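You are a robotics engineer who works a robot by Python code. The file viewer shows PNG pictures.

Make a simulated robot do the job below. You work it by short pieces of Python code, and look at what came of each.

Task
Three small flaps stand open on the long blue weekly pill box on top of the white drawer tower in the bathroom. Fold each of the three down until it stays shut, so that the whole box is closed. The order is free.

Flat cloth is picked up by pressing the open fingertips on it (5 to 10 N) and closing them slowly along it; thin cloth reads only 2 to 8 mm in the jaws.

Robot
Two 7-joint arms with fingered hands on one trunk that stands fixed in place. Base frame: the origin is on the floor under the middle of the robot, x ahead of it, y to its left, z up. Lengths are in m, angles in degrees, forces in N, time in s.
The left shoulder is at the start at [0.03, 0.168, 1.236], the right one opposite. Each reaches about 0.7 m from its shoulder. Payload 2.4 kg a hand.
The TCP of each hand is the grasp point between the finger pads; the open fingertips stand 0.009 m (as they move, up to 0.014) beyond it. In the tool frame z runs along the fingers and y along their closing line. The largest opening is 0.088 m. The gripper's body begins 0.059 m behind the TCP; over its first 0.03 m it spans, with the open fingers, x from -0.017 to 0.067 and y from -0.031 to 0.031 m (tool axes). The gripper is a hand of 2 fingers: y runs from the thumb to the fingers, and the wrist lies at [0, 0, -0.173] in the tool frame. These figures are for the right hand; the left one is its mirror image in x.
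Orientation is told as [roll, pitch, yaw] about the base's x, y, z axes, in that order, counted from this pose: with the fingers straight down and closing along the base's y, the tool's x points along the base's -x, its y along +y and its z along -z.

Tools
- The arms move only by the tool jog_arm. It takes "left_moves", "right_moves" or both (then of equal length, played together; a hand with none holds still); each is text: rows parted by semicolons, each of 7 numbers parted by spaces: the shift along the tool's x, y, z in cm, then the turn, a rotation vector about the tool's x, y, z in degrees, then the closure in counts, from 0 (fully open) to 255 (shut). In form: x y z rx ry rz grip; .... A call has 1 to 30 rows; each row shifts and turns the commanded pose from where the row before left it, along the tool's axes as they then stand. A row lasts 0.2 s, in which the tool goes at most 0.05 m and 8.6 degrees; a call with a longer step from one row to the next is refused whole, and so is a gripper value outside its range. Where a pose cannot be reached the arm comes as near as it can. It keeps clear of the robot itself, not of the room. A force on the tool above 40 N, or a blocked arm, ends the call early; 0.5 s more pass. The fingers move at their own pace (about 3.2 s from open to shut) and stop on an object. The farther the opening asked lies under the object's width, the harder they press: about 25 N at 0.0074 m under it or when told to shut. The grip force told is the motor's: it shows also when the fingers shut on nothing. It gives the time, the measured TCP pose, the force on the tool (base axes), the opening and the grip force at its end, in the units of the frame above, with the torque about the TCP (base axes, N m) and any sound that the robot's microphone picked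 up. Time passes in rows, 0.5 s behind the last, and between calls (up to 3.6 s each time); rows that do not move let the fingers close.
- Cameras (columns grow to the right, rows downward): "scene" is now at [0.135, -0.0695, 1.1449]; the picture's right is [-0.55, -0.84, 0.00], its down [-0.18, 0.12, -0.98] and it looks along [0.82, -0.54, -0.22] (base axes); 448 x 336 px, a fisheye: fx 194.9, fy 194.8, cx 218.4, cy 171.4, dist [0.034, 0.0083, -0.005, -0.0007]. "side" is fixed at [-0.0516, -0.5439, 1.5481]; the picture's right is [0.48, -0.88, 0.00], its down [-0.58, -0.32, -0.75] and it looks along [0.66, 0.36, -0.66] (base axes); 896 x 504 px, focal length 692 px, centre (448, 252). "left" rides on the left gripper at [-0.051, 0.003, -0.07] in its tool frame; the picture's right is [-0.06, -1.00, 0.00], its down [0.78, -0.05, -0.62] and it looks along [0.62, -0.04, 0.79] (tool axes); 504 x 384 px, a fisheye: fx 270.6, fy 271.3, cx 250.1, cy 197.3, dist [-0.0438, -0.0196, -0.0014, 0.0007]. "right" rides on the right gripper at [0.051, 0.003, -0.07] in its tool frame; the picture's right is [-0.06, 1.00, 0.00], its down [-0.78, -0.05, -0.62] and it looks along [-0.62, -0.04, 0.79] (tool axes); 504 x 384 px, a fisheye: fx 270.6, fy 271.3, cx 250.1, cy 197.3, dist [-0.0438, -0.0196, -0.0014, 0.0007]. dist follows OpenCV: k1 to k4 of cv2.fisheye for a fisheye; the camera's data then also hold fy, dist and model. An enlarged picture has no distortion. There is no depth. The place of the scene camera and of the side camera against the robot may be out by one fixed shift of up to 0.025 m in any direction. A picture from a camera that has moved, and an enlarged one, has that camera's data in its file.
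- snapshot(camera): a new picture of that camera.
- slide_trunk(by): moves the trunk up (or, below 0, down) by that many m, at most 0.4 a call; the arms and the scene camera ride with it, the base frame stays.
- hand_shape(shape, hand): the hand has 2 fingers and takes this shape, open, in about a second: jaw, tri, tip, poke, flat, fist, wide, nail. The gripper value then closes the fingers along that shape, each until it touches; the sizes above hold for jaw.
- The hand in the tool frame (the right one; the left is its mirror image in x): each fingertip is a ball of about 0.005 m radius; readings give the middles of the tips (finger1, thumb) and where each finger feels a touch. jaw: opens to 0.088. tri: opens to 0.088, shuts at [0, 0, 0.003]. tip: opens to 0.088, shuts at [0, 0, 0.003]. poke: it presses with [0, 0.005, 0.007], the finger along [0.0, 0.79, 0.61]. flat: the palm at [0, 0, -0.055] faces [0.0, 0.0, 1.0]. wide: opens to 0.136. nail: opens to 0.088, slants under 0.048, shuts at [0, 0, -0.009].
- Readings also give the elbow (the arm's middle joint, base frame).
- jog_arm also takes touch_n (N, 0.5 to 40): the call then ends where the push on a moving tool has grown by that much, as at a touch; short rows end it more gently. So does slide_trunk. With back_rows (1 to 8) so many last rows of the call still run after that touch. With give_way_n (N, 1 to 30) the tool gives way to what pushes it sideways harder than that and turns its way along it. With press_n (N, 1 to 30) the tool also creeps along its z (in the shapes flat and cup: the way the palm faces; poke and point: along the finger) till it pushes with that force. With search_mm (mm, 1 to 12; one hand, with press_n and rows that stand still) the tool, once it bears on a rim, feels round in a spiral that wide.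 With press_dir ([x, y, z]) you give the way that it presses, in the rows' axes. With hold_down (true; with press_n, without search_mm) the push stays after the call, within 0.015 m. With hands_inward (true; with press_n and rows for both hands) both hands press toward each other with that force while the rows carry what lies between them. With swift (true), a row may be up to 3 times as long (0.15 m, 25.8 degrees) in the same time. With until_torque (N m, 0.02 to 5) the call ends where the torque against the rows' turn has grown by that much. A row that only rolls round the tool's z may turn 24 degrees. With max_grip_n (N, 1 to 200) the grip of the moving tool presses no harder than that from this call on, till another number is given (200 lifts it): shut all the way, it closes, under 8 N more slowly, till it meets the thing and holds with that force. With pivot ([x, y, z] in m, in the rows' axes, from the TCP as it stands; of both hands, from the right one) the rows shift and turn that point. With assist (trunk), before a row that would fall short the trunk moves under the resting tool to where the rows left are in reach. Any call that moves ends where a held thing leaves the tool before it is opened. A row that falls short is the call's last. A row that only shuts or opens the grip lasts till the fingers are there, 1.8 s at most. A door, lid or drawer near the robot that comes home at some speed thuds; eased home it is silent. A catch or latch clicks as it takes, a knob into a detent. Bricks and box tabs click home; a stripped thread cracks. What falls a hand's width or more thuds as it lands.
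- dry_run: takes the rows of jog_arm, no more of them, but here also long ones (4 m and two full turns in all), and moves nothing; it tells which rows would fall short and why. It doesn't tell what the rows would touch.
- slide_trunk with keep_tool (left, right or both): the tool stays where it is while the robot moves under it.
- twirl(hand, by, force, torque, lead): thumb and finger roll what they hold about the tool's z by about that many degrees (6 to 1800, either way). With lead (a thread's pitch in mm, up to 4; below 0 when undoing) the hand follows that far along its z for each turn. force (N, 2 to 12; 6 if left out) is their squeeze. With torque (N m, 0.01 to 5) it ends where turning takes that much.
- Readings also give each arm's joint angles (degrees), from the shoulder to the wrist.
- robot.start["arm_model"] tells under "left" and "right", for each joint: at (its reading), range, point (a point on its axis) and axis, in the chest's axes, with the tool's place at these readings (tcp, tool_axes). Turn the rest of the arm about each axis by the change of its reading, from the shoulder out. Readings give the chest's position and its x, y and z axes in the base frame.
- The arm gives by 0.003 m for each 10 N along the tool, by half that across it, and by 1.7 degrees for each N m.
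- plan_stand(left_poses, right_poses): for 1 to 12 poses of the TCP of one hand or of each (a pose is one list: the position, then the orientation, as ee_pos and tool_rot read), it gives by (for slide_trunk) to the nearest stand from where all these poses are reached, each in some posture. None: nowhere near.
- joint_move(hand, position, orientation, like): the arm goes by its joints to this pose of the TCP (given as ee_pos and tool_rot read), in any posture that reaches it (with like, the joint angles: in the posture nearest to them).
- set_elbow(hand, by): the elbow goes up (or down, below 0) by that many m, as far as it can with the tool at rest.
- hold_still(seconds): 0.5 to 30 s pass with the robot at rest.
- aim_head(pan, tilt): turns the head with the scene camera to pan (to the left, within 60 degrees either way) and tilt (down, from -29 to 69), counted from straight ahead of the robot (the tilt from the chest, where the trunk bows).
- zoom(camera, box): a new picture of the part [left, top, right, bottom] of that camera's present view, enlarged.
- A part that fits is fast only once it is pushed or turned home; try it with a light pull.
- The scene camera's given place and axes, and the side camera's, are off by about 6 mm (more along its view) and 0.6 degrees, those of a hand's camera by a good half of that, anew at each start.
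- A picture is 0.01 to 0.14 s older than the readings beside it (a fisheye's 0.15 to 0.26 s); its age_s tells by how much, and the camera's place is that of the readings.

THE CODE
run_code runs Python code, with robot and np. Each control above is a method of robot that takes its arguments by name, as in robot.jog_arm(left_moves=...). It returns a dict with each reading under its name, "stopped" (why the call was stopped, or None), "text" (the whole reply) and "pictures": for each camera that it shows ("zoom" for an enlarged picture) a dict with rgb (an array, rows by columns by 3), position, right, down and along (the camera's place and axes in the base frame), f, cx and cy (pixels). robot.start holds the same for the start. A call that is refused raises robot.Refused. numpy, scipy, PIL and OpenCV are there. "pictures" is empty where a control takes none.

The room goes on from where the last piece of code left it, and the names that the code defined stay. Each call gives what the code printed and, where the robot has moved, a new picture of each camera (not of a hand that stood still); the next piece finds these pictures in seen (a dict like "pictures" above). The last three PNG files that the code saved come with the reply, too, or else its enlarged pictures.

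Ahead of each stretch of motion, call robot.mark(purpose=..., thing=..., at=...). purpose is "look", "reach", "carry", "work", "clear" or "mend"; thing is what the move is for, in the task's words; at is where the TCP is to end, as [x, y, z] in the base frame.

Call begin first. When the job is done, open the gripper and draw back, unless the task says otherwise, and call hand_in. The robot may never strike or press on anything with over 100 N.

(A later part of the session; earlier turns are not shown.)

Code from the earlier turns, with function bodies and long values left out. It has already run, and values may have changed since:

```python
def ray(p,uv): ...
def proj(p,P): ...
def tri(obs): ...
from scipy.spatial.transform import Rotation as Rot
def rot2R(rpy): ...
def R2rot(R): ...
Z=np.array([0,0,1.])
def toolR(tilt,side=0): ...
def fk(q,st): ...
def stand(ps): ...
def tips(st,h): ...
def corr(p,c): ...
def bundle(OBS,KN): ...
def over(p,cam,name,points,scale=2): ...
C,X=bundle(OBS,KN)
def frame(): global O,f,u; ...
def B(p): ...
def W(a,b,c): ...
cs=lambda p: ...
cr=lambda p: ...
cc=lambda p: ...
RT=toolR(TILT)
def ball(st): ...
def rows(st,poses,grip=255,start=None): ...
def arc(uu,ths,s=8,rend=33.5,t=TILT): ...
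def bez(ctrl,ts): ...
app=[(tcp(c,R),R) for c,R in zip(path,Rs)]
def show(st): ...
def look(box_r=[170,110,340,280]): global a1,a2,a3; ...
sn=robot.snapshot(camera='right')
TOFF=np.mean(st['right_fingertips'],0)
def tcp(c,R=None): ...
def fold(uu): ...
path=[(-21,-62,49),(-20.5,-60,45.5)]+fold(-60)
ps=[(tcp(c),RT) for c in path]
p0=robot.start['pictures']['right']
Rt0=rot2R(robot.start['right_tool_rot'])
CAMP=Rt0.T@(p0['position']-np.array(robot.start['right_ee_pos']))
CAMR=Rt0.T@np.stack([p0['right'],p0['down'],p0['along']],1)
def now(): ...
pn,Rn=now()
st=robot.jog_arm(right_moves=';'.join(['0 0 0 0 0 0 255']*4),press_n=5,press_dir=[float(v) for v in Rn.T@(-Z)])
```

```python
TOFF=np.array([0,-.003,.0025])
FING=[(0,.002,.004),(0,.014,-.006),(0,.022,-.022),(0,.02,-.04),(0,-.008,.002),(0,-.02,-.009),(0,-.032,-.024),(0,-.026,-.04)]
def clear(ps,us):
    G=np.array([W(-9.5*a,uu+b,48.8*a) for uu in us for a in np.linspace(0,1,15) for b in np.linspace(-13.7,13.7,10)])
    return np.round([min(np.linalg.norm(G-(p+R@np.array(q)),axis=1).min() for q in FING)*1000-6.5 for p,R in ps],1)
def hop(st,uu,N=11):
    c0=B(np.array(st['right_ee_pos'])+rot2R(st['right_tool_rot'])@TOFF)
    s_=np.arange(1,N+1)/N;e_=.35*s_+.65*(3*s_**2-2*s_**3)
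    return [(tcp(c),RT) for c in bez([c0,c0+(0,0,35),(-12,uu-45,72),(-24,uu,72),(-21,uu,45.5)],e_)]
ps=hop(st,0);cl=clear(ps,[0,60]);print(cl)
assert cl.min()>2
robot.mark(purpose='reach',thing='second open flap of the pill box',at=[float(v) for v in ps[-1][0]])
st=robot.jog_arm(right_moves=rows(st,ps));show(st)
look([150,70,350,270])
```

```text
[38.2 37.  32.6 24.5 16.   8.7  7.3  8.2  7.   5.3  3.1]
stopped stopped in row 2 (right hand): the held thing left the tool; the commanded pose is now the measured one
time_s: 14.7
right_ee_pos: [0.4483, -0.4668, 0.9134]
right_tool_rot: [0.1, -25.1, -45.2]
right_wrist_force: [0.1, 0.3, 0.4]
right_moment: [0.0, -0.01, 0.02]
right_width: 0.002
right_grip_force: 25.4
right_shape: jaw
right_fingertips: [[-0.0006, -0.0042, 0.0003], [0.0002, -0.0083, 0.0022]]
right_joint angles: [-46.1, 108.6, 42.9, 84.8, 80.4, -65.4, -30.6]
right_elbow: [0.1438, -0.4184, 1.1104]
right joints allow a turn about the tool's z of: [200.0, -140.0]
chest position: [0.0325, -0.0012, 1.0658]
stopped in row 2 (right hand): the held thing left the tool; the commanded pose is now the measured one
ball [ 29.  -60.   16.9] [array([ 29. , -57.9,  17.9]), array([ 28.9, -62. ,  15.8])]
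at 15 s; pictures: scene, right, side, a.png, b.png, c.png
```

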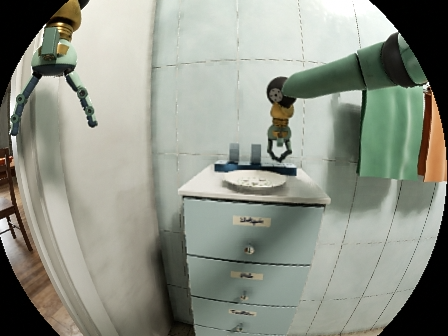

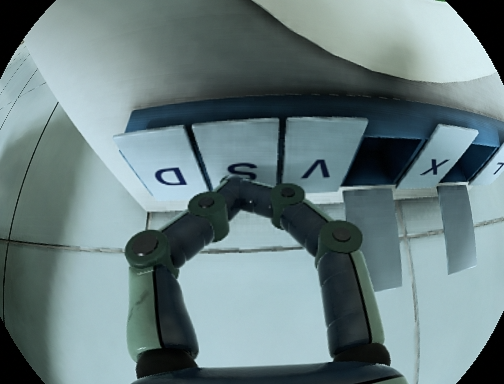

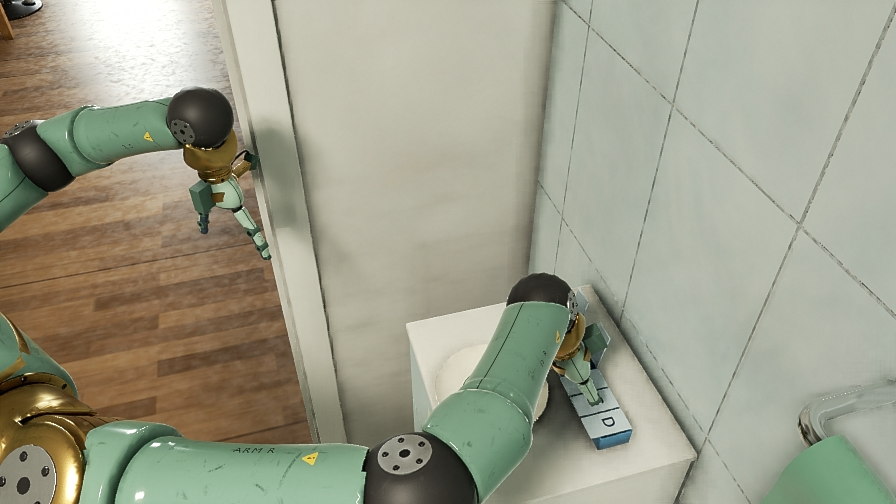

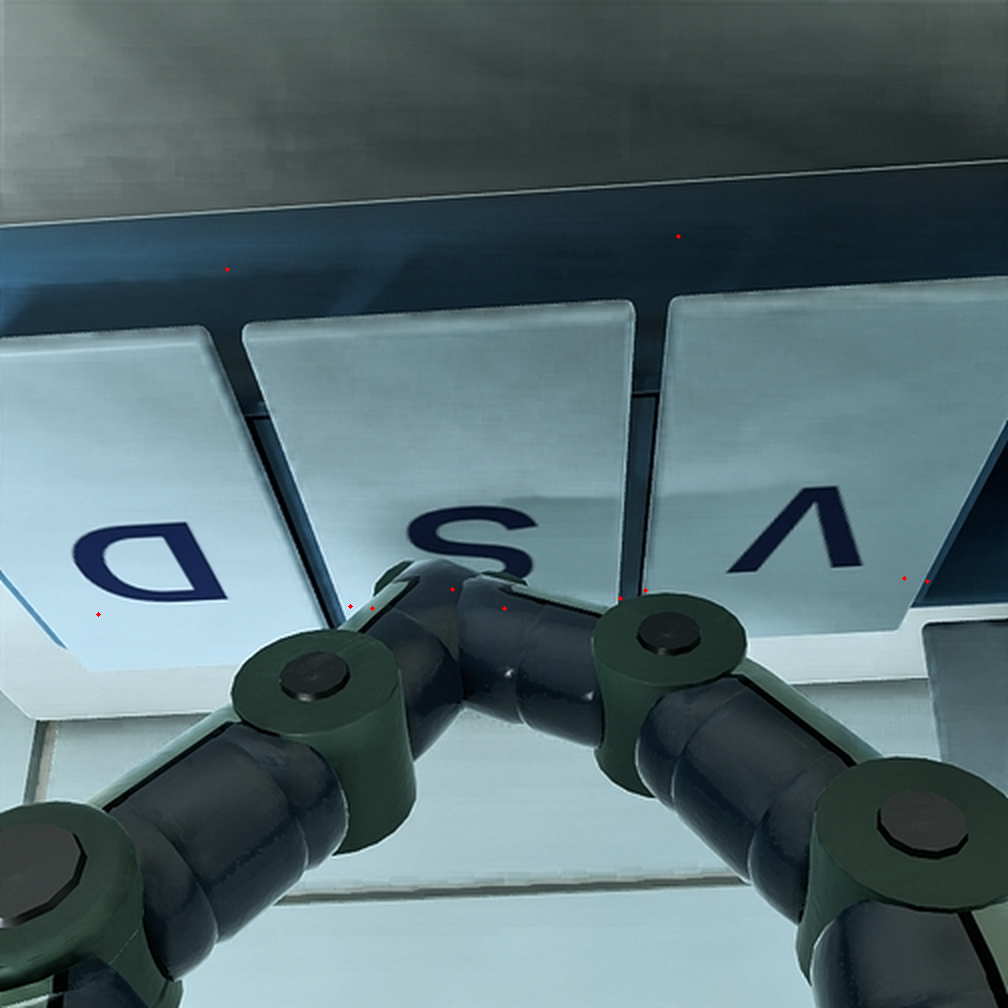

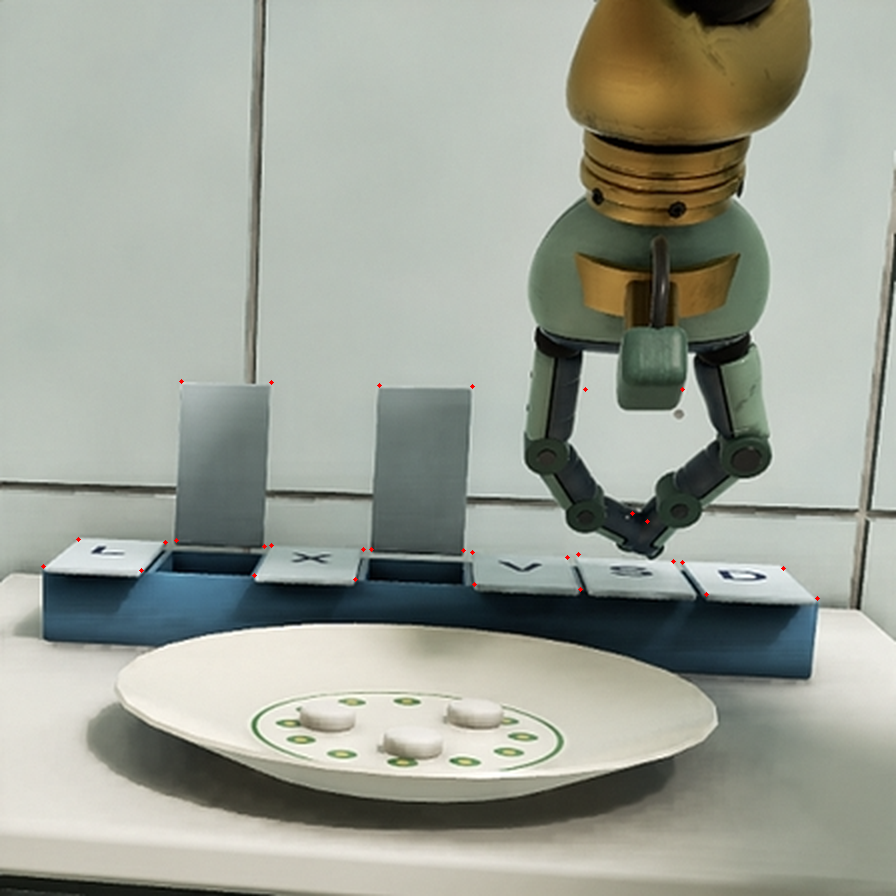

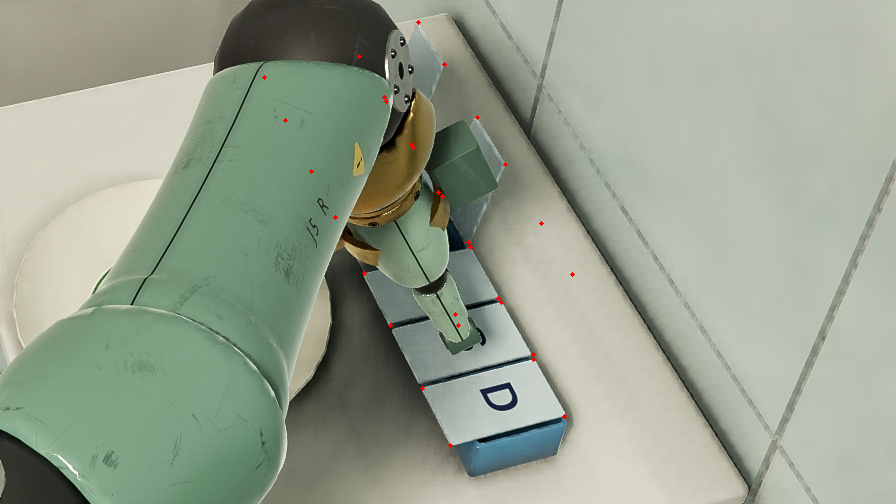

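```python
TOFF=np.array([0,-.0045,.002])
c0=B(np.array(st['right_ee_pos'])+rot2R(st['right_tool_rot'])@TOFF)
N=10;s_=np.arange(1,N+1)/N;e_=.35*s_+.65*(3*s_**2-2*s_**3)
ps=[(tcp(c),RT) for c in bez([c0,c0+(-8,4,27),(-14,-45,74),(-25,0,73),(-22,0,46)],e_)];cl=clear(ps,[0,60]);print(cl)
assert cl.min()>2
robot.mark(purpose='reach',thing='second open flap of the pill box',at=[float(v) for v in ps[-1][0]])
st=robot.jog_arm(right_moves=rows(st,ps));show(st)
look([150,70,350,270])
```

```text
[36.7 33.  26.1 17.1 10.9  8.3  9.9  8.7  6.6  4.3]
stopped None
time_s: 17.1
right_ee_pos: [0.5246, -0.4603, 0.944]
right_tool_rot: [0.1, -25.1, -45.2]
right_wrist_force: [-1.0, -0.2, 0.2]
right_moment: [0.0, 0.0, 0.03]
right_width: 0.0097
right_grip_force: 3.2
right_shape: jaw
right_fingertips: [[-0.0004, -0.0042, -0.0019], [-0.0002, -0.0094, -0.0002]]
right_joint angles: [-57.5, 128.1, 48.1, 56.3, 96.4, -63.6, -42.5]
right_elbow: [0.2216, -0.3665, 1.1302]
right joints allow a turn about the tool's z of: [220.0, -130.0]
chest position: [0.0331, -0.001, 1.0658]
ball [-19.3  -1.8  49.6] [array([-19. ,   0.8,  50.4]), array([-19.6,  -4.4,  48.8])]
at 18 s; pictures: scene, right, side, a.png, b.png, c.png
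```

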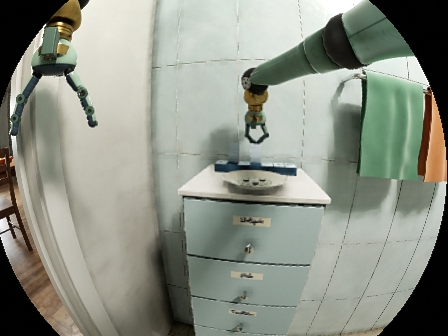

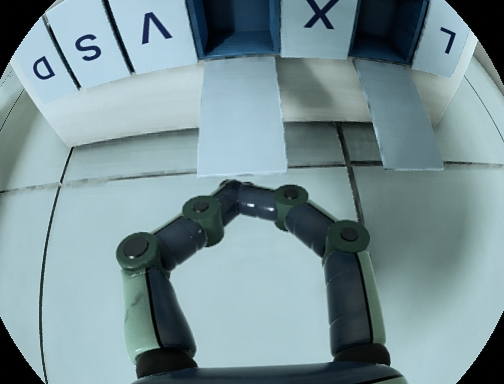

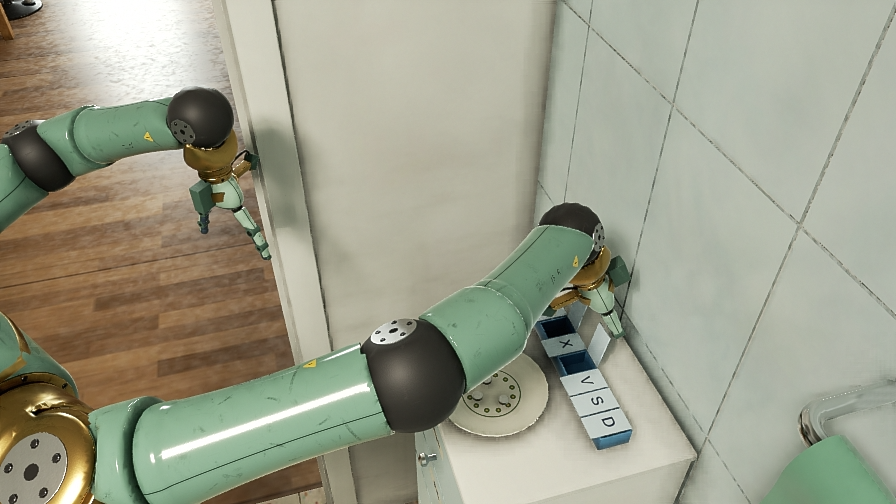

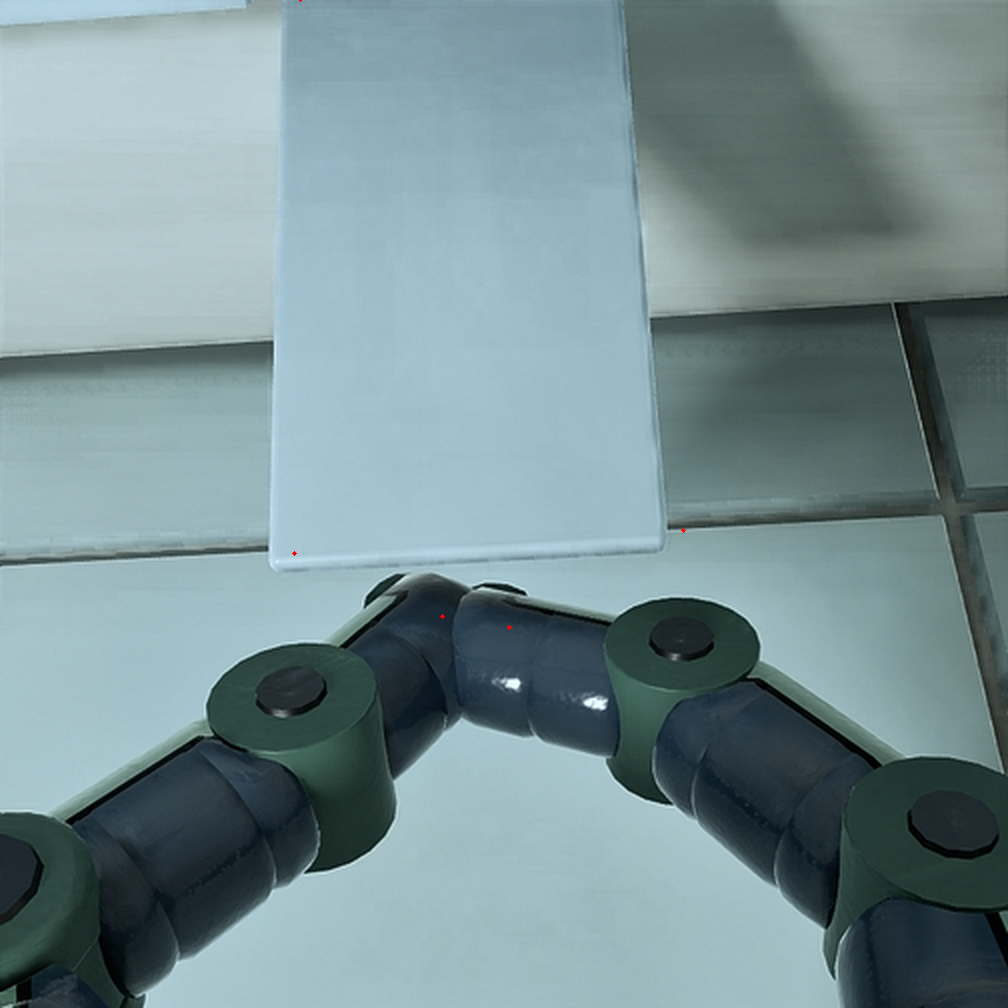

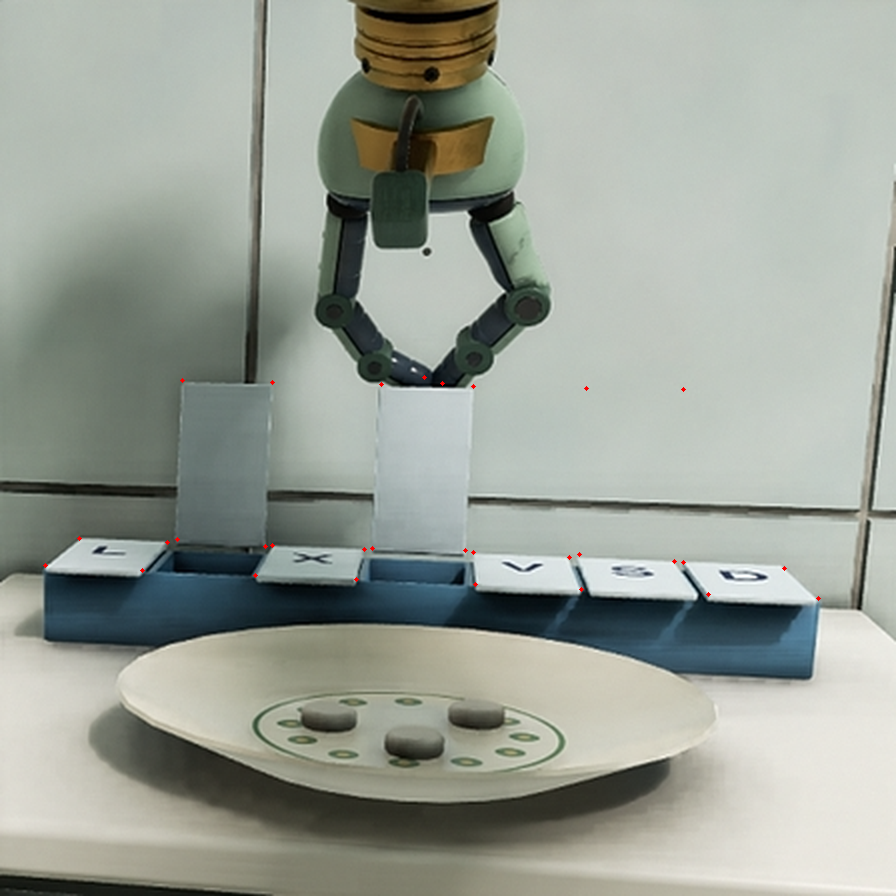

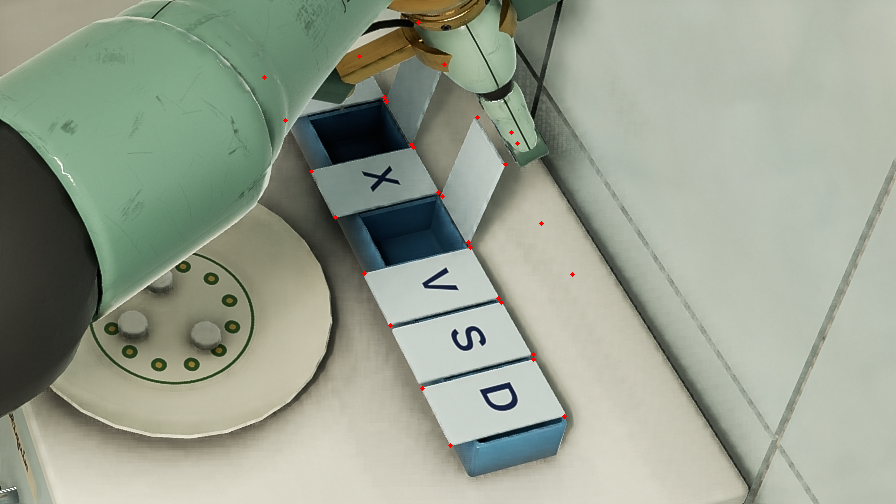

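```python
TOFF=np.array([0,-.006,-.0005])
path=[(-20,0,45.5)]+fold(0)+[(33.3,0,2.7),(33.3,0,2.0)]
ps=[(tcp(c),RT) for c in path]
robot.mark(purpose='work',thing='second open flap of the pill box',at=[float(v) for v in ps[-1][0]])
st=robot.jog_arm(right_moves=rows(st,ps),touch_n=5);show(st)
look([150,70,350,270])
```

```text
stopped stopped in row 19 (right hand): the force on the tool changed by as much as was asked; the commanded pose now lies on the row's line, as far along as the tool got
time_s: 23.4
right_ee_pos: [0.4889, -0.4225, 0.9009]
right_tool_rot: [0.1, -25.1, -45.2]
right_wrist_force: [-0.1, 0.6, 0.4]
right_moment: [-0.01, -0.02, -0.02]
right_width: 0.0134
right_grip_force: 25.0
right_shape: jaw
right_fingertips: [[-0.0002, -0.0032, -0.0032], [0.0002, -0.0079, -0.0022]]
right_joint angles: [-52.5, 120.5, 42.0, 80.2, 85.1, -60.4, -23.7]
right_elbow: [0.1931, -0.3885, 1.1271]
right joints allow a turn about the tool's z of: [190.0, -140.0]
chest position: [0.0329, -0.0011, 1.0657]
heard: thud
stopped in row 19 (right hand): the force on the tool changed by as much as was asked; the commanded pose now lies on the row's line, as far along as the tool got
ball [33.6  0.8  7.9] [array([33.7,  3.1,  8.4]), array([33.6, -1.6,  7.3])]
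at 24 s; pictures: scene, right, side, a.png, b.png, c.png
```

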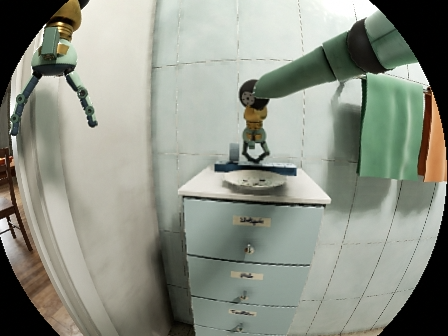

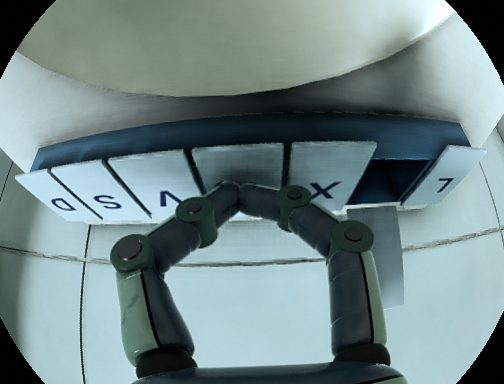

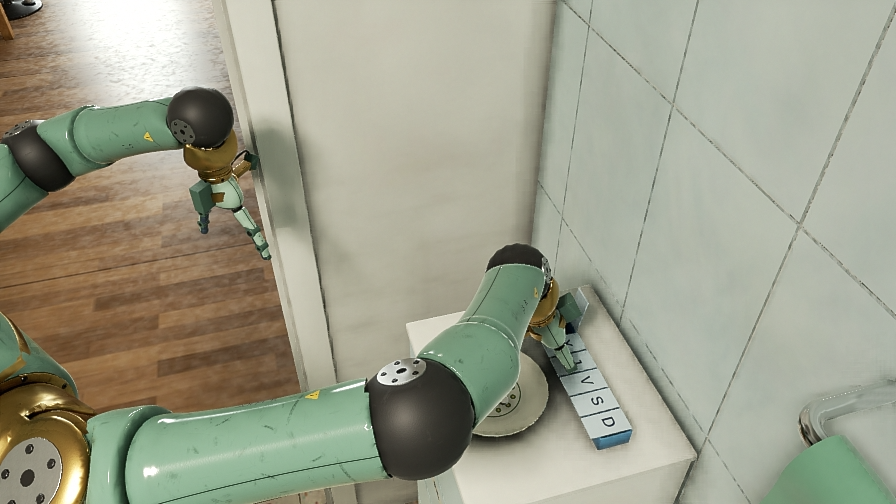

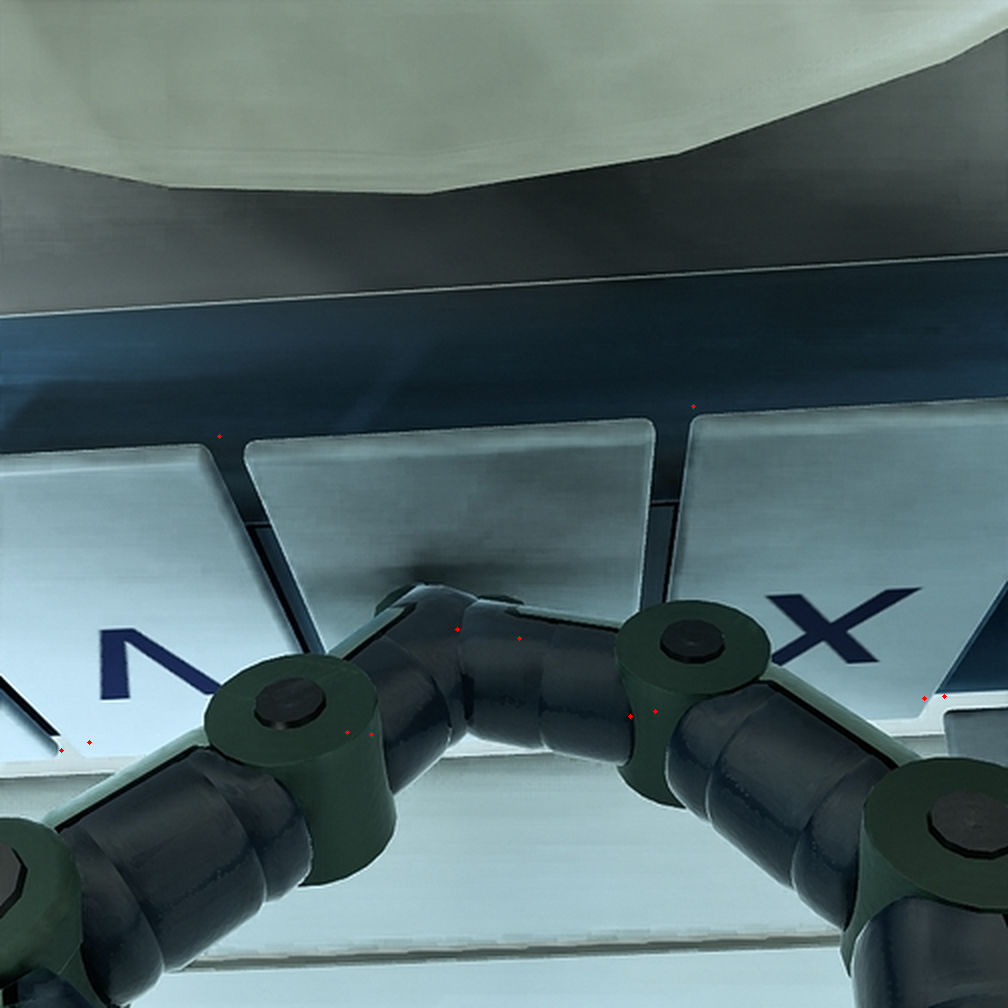

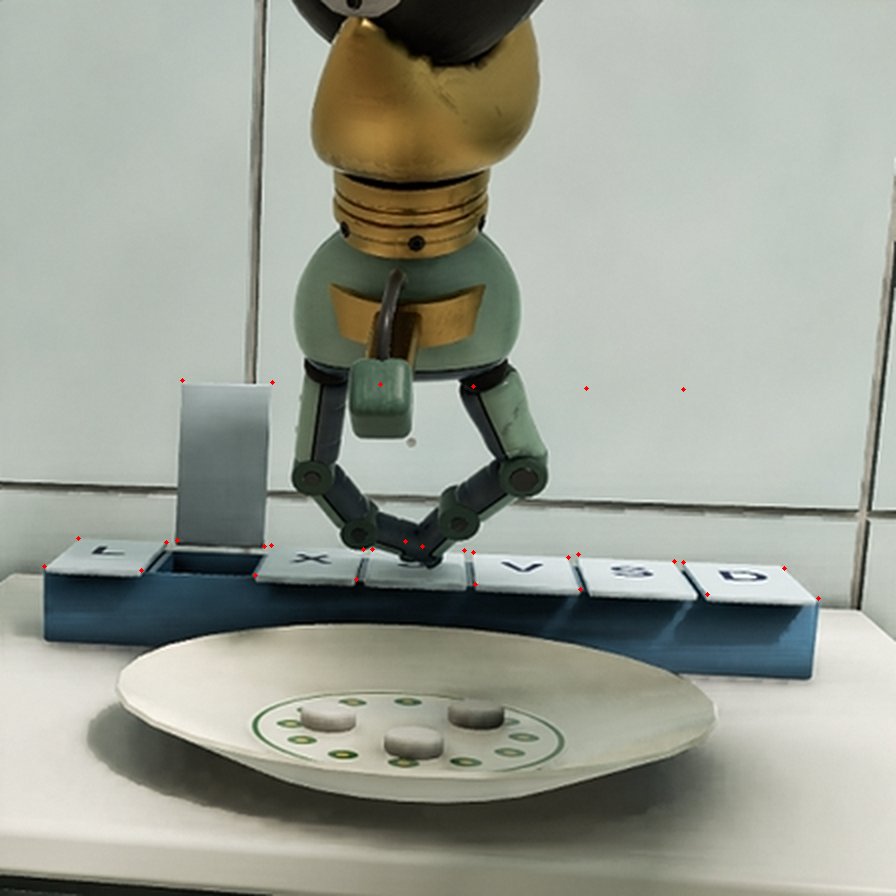

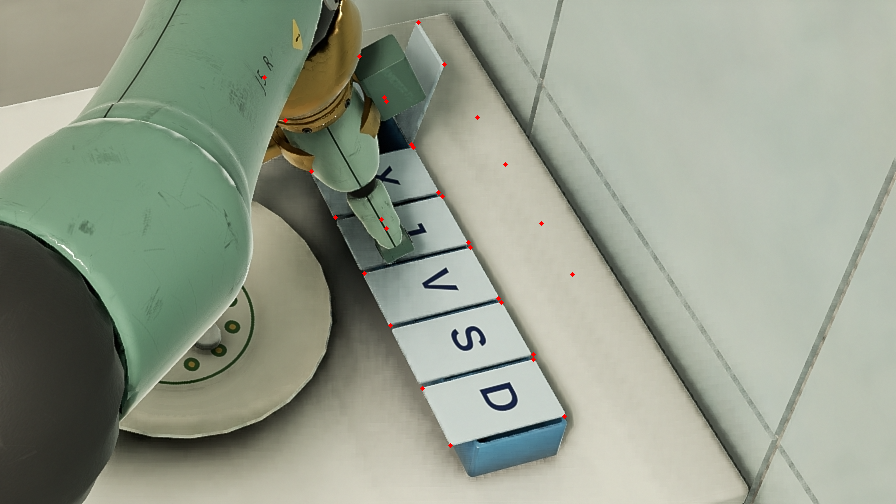

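```python
TOFF=np.array([0,-.0058,-.0015])
c0=B(np.array(st['right_ee_pos'])+rot2R(st['right_tool_rot'])@TOFF)
N=11;s_=np.arange(1,N+1)/N;e_=.35*s_+.65*(3*s_**2-2*s_**3)
ps=[(tcp(c),RT) for c in bez([c0,c0+(-3,0,38),(-14,15,77),(-26,60,76),(-22.5,60,46)],e_)];cl=clear(ps,[60]);print(cl)
assert cl.min()>2
d=robot.dry_run(right_moves=rows(st,ps+[(tcp(c),RT) for c in fold(60)]))['text'];print(d)
assert d.startswith('every row')
robot.mark(purpose='reach',thing='third open flap of the pill box',at=[float(v) for v in ps[-1][0]])
st=robot.jog_arm(right_moves=rows(st,ps));show(st)
look([150,70,350,270])
```

```text
[38.4 36.6 31.4 22.4 14.   7.5  8.9 10.3  9.4  7.4  4.1]
every row is in reach
right fingertips at the last pose, as now bent (base frame): [[0.533, -0.381, 0.898], [0.523, -0.39, 0.899]]
stopped stopped in row 2 (right hand): the held thing left the tool; the commanded pose is now the measured one
time_s: 24.8
right_ee_pos: [0.4924, -0.4251, 0.9165]
right_tool_rot: [0.1, -25.1, -45.2]
right_wrist_force: [0.2, 0.3, -0.3]
right_moment: [0.0, 0.01, -0.03]
right_width: 0.01
right_grip_force: 24.4
right_shape: jaw
right_fingertips: [[0.0008, -0.0037, -0.0024], [0.0002, -0.0079, -0.0011]]
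right_joint angles: [-51.0, 121.1, 42.6, 78.6, 86.7, -62.2, -25.9]
right_elbow: [0.1915, -0.3915, 1.1312]
right joints allow a turn about the tool's z of: [200.0, -140.0]
chest position: [0.0328, -0.001, 1.0658]
stopped in row 2 (right hand): the held thing left the tool; the commanded pose is now the measured one
ball [29.4  1.2 22.4] [array([29.9,  3.3, 22.9]), array([28.8, -0.9, 21.9])]
at 26 s; pictures: scene, right, side, a.png, b.png, c.png
```

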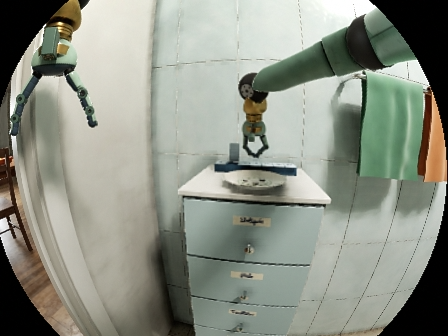

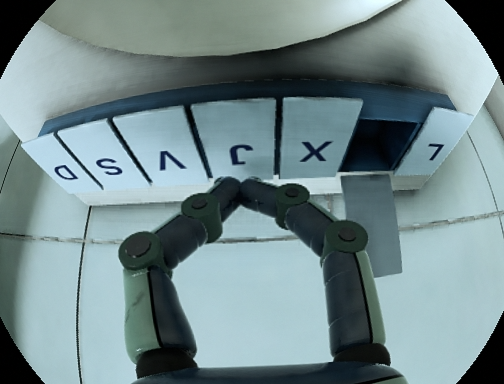

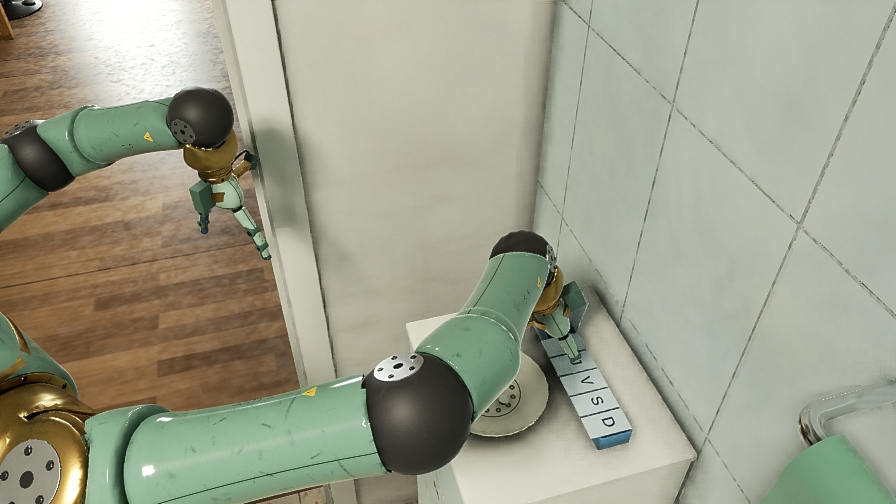

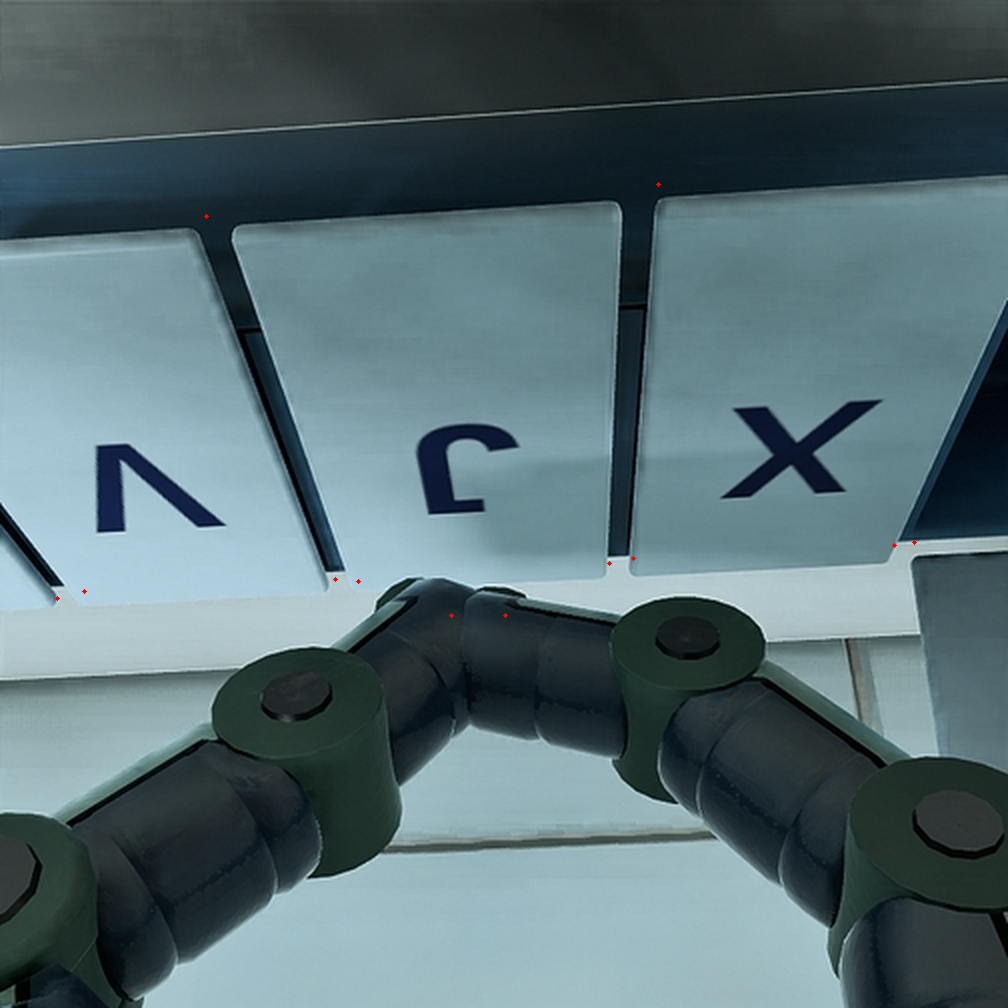

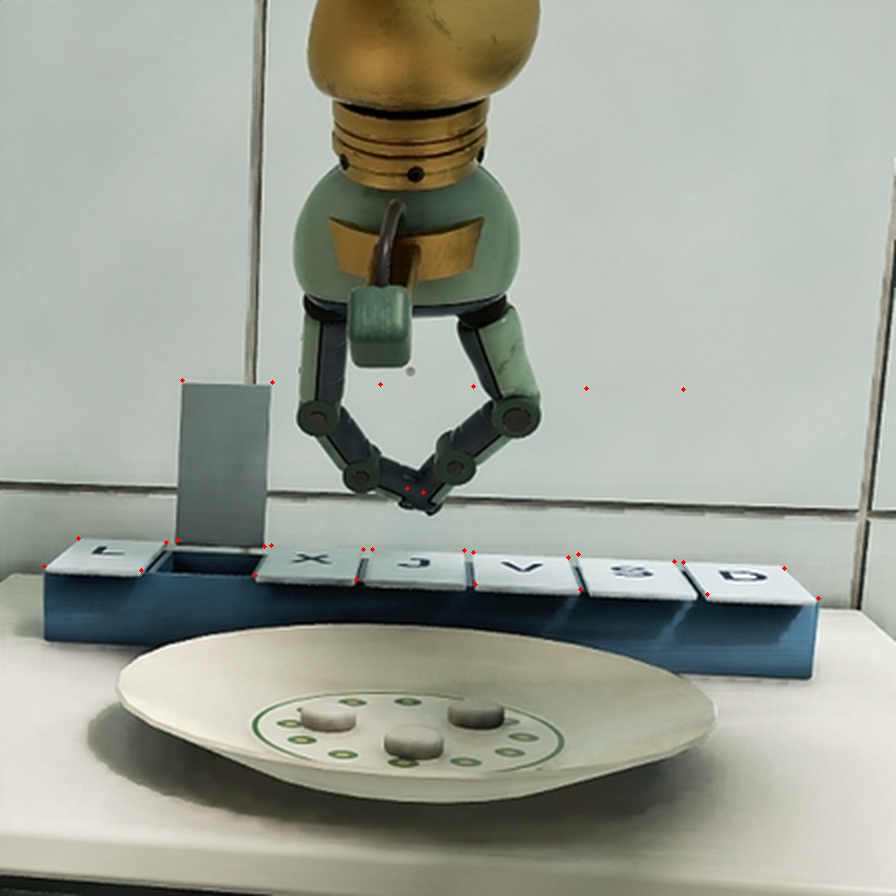

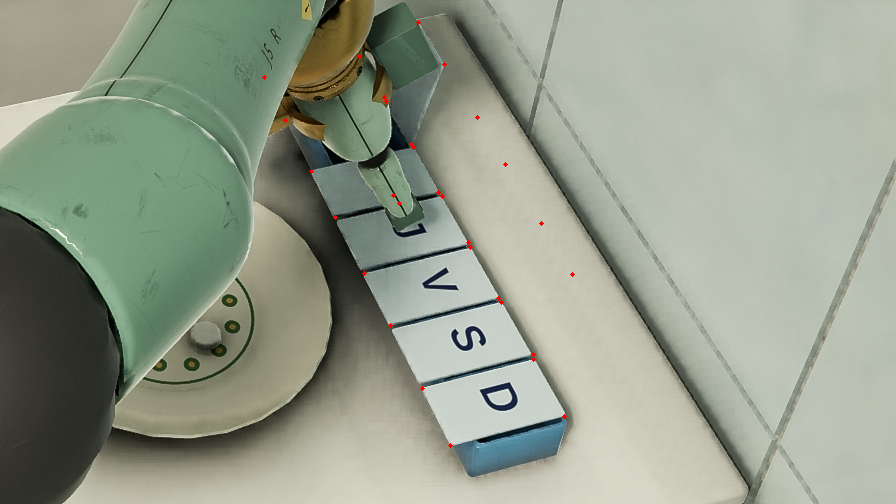

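```python
print([B(p).round(1) for p,R in ps[:4]],B(st['right_ee_pos']))
robot.mark(purpose='reach',thing='third open flap of the pill box',at=[float(v) for v in ps[-1][0]])
st=robot.jog_arm(right_moves=rows(st,ps[2:]));show(st)
look([150,70,350,270])
```

```text
[array([31.4,  6.5, 12.5]), array([28. ,  7.7, 23. ]), array([21.3, 10.7, 35.4]), array([11.8, 16.5, 47.5])] [28.1837  6.9547 21.028 ]
stopped None
time_s: 28.3
right_ee_pos: [0.5714, -0.4203, 0.9412]
right_tool_rot: [0.1, -25.1, -45.2]
right_wrist_force: [-1.3, 0.6, 0.4]
right_moment: [0.01, -0.02, 0.03]
right_width: 0.0125
right_grip_force: 10.8
right_shape: jaw
right_fingertips: [[-0.0002, -0.0003, 0.0006], [0.0001, -0.0108, -0.0006]]
right_joint angles: [-65.4, 140.9, 50.7, 40.8, 102.5, -64.4, -44.7]
right_elbow: [0.2668, -0.322, 1.1151]
right joints allow a turn about the tool's z of: [220.0, -120.0]
chest position: [0.034, -0.0016, 1.0661]
ball [-24.2  60.8  45.7] [array([-24.5,  66.1,  45.3]), array([-23.8,  55.6,  46.2])]
at 29 s; pictures: scene, right, side, a.png, b.png, c.png
```

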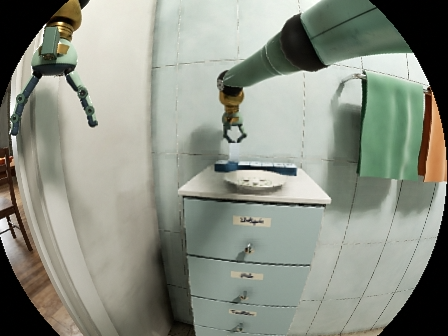

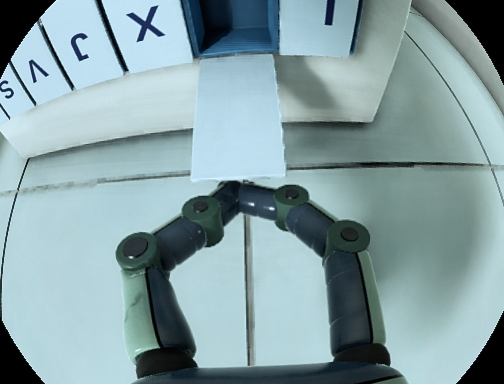

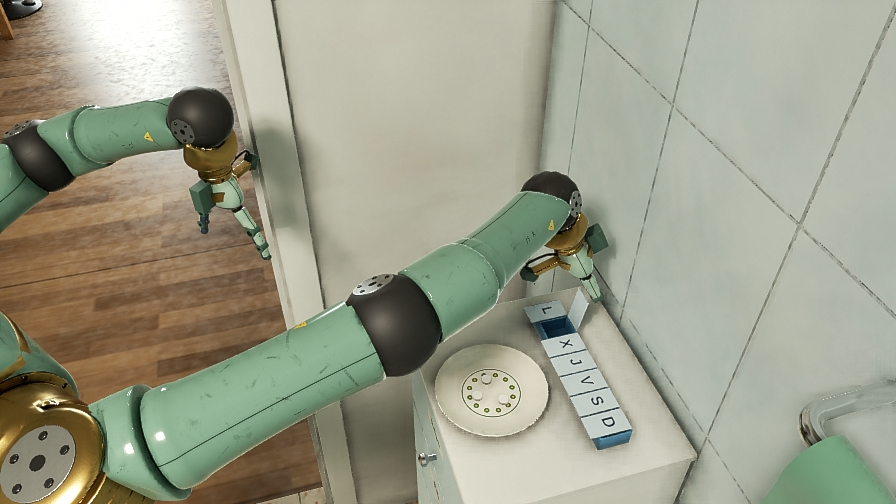

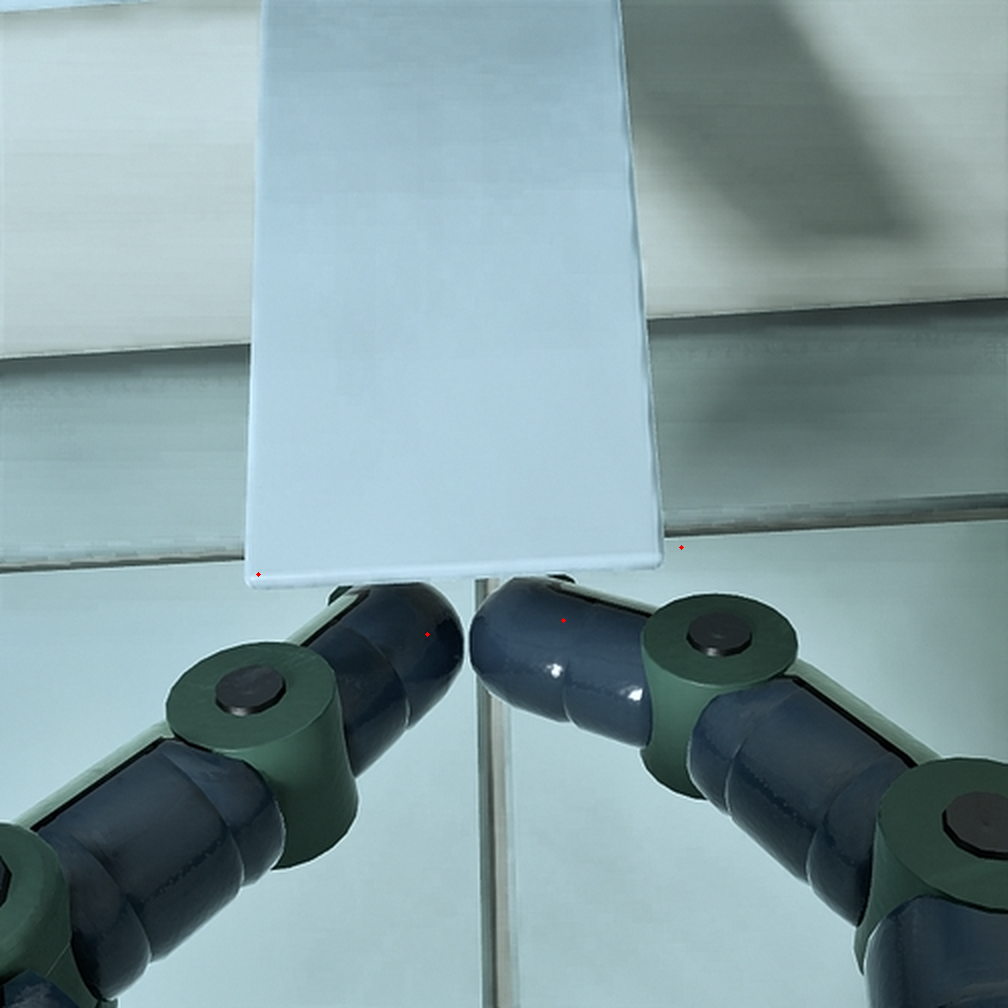

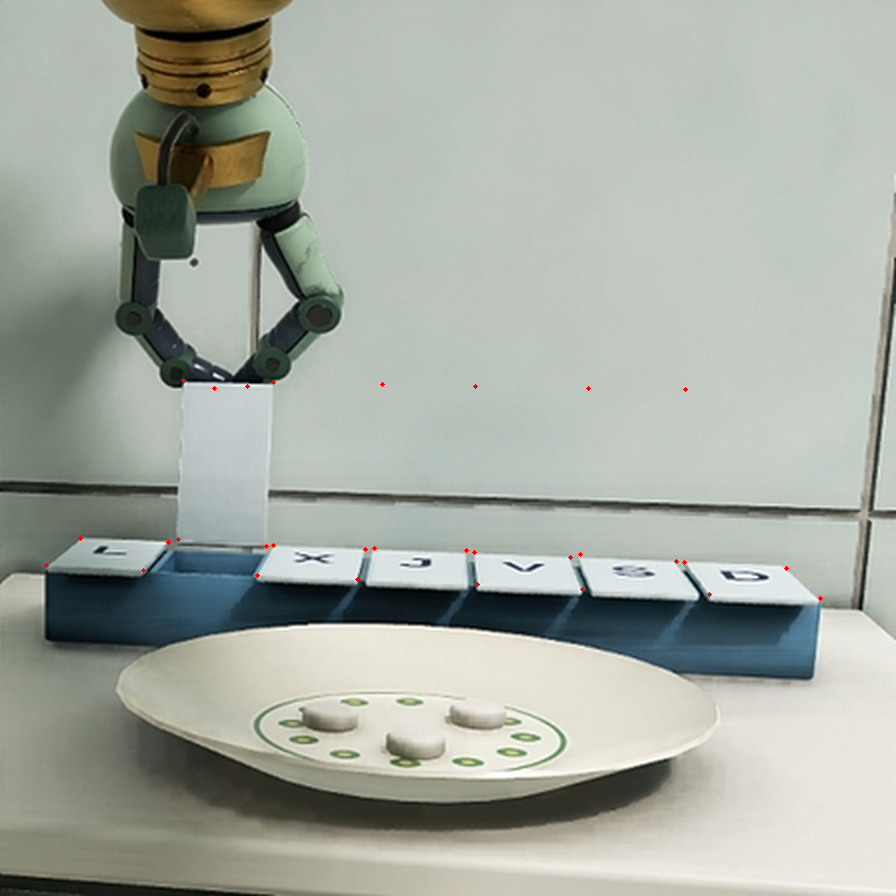

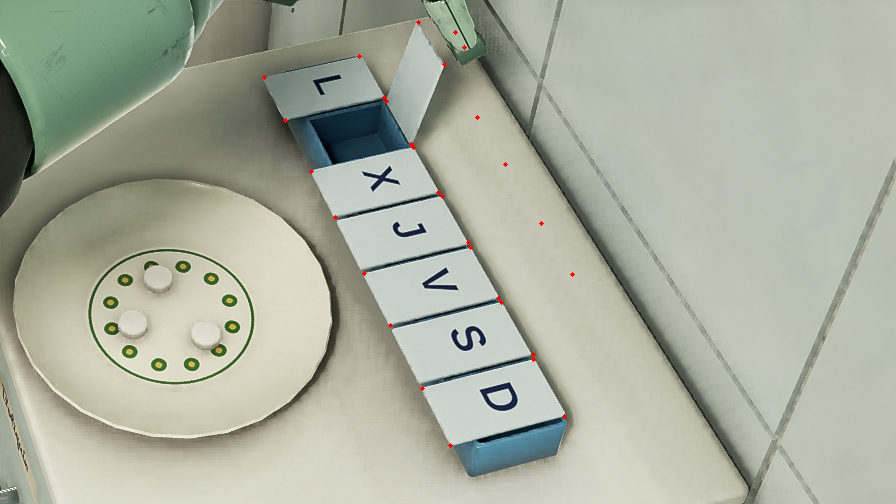

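```python
TOFF=np.array([0,-.0056,-.0005])
path=arc(60,[101,92,83,74,65,55,45,35,25,16,10],s=6,rend=32)+[(31.8,60,z) for z in (10,8.5,7.5,6.5,5.5,4.5,3.5,2.7,2.0,1.3)]
ps=[(tcp(c),RT) for c in path]
robot.mark(purpose='work',thing='third open flap of the pill box',at=[float(v) for v in ps[-1][0]])
st=robot.jog_arm(right_moves=rows(st,ps),touch_n=5);show(st)
look([150,70,350,270])
```

```text
stopped stopped in row 19 (right hand): the force on the tool changed by as much as was asked; the commanded pose now lies on the row's line, as far along as the tool got
time_s: 34.7
right_ee_pos: [0.5298, -0.3805, 0.9016]
right_tool_rot: [0.1, -25.2, -45.2]
right_wrist_force: [-0.3, 1.1, 4.2]
right_moment: [0.02, -0.02, -0.02]
right_width: 0.0104
right_grip_force: 3.2
right_shape: jaw
right_fingertips: [[0.0001, 0.0016, 0.0008], [0.0002, -0.0098, 0.0005]]
right_touch: [[0.0037, -0.0019, 0.0052], [0.0023, -0.0099, 0.0061]]
right_joint angles: [-57.7, 132.2, 43.3, 71.8, 91.0, -59.1, -21.6]
right_elbow: [0.2321, -0.3563, 1.1306]
right joints allow a turn about the tool's z of: [190.0, -150.0]
chest position: [0.0333, -0.0011, 1.0674]
heard: thud
stopped in row 19 (right hand): the force on the tool changed by as much as was asked; the commanded pose now lies on the row's line, as far along as the tool got
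ball [33.3 60.8  5.5] [array([33.2, 66.5,  5.4]), array([33.4, 55.1,  5.6])]
at 35 s; pictures: scene, right, side, a.png, b.png, c.png
```

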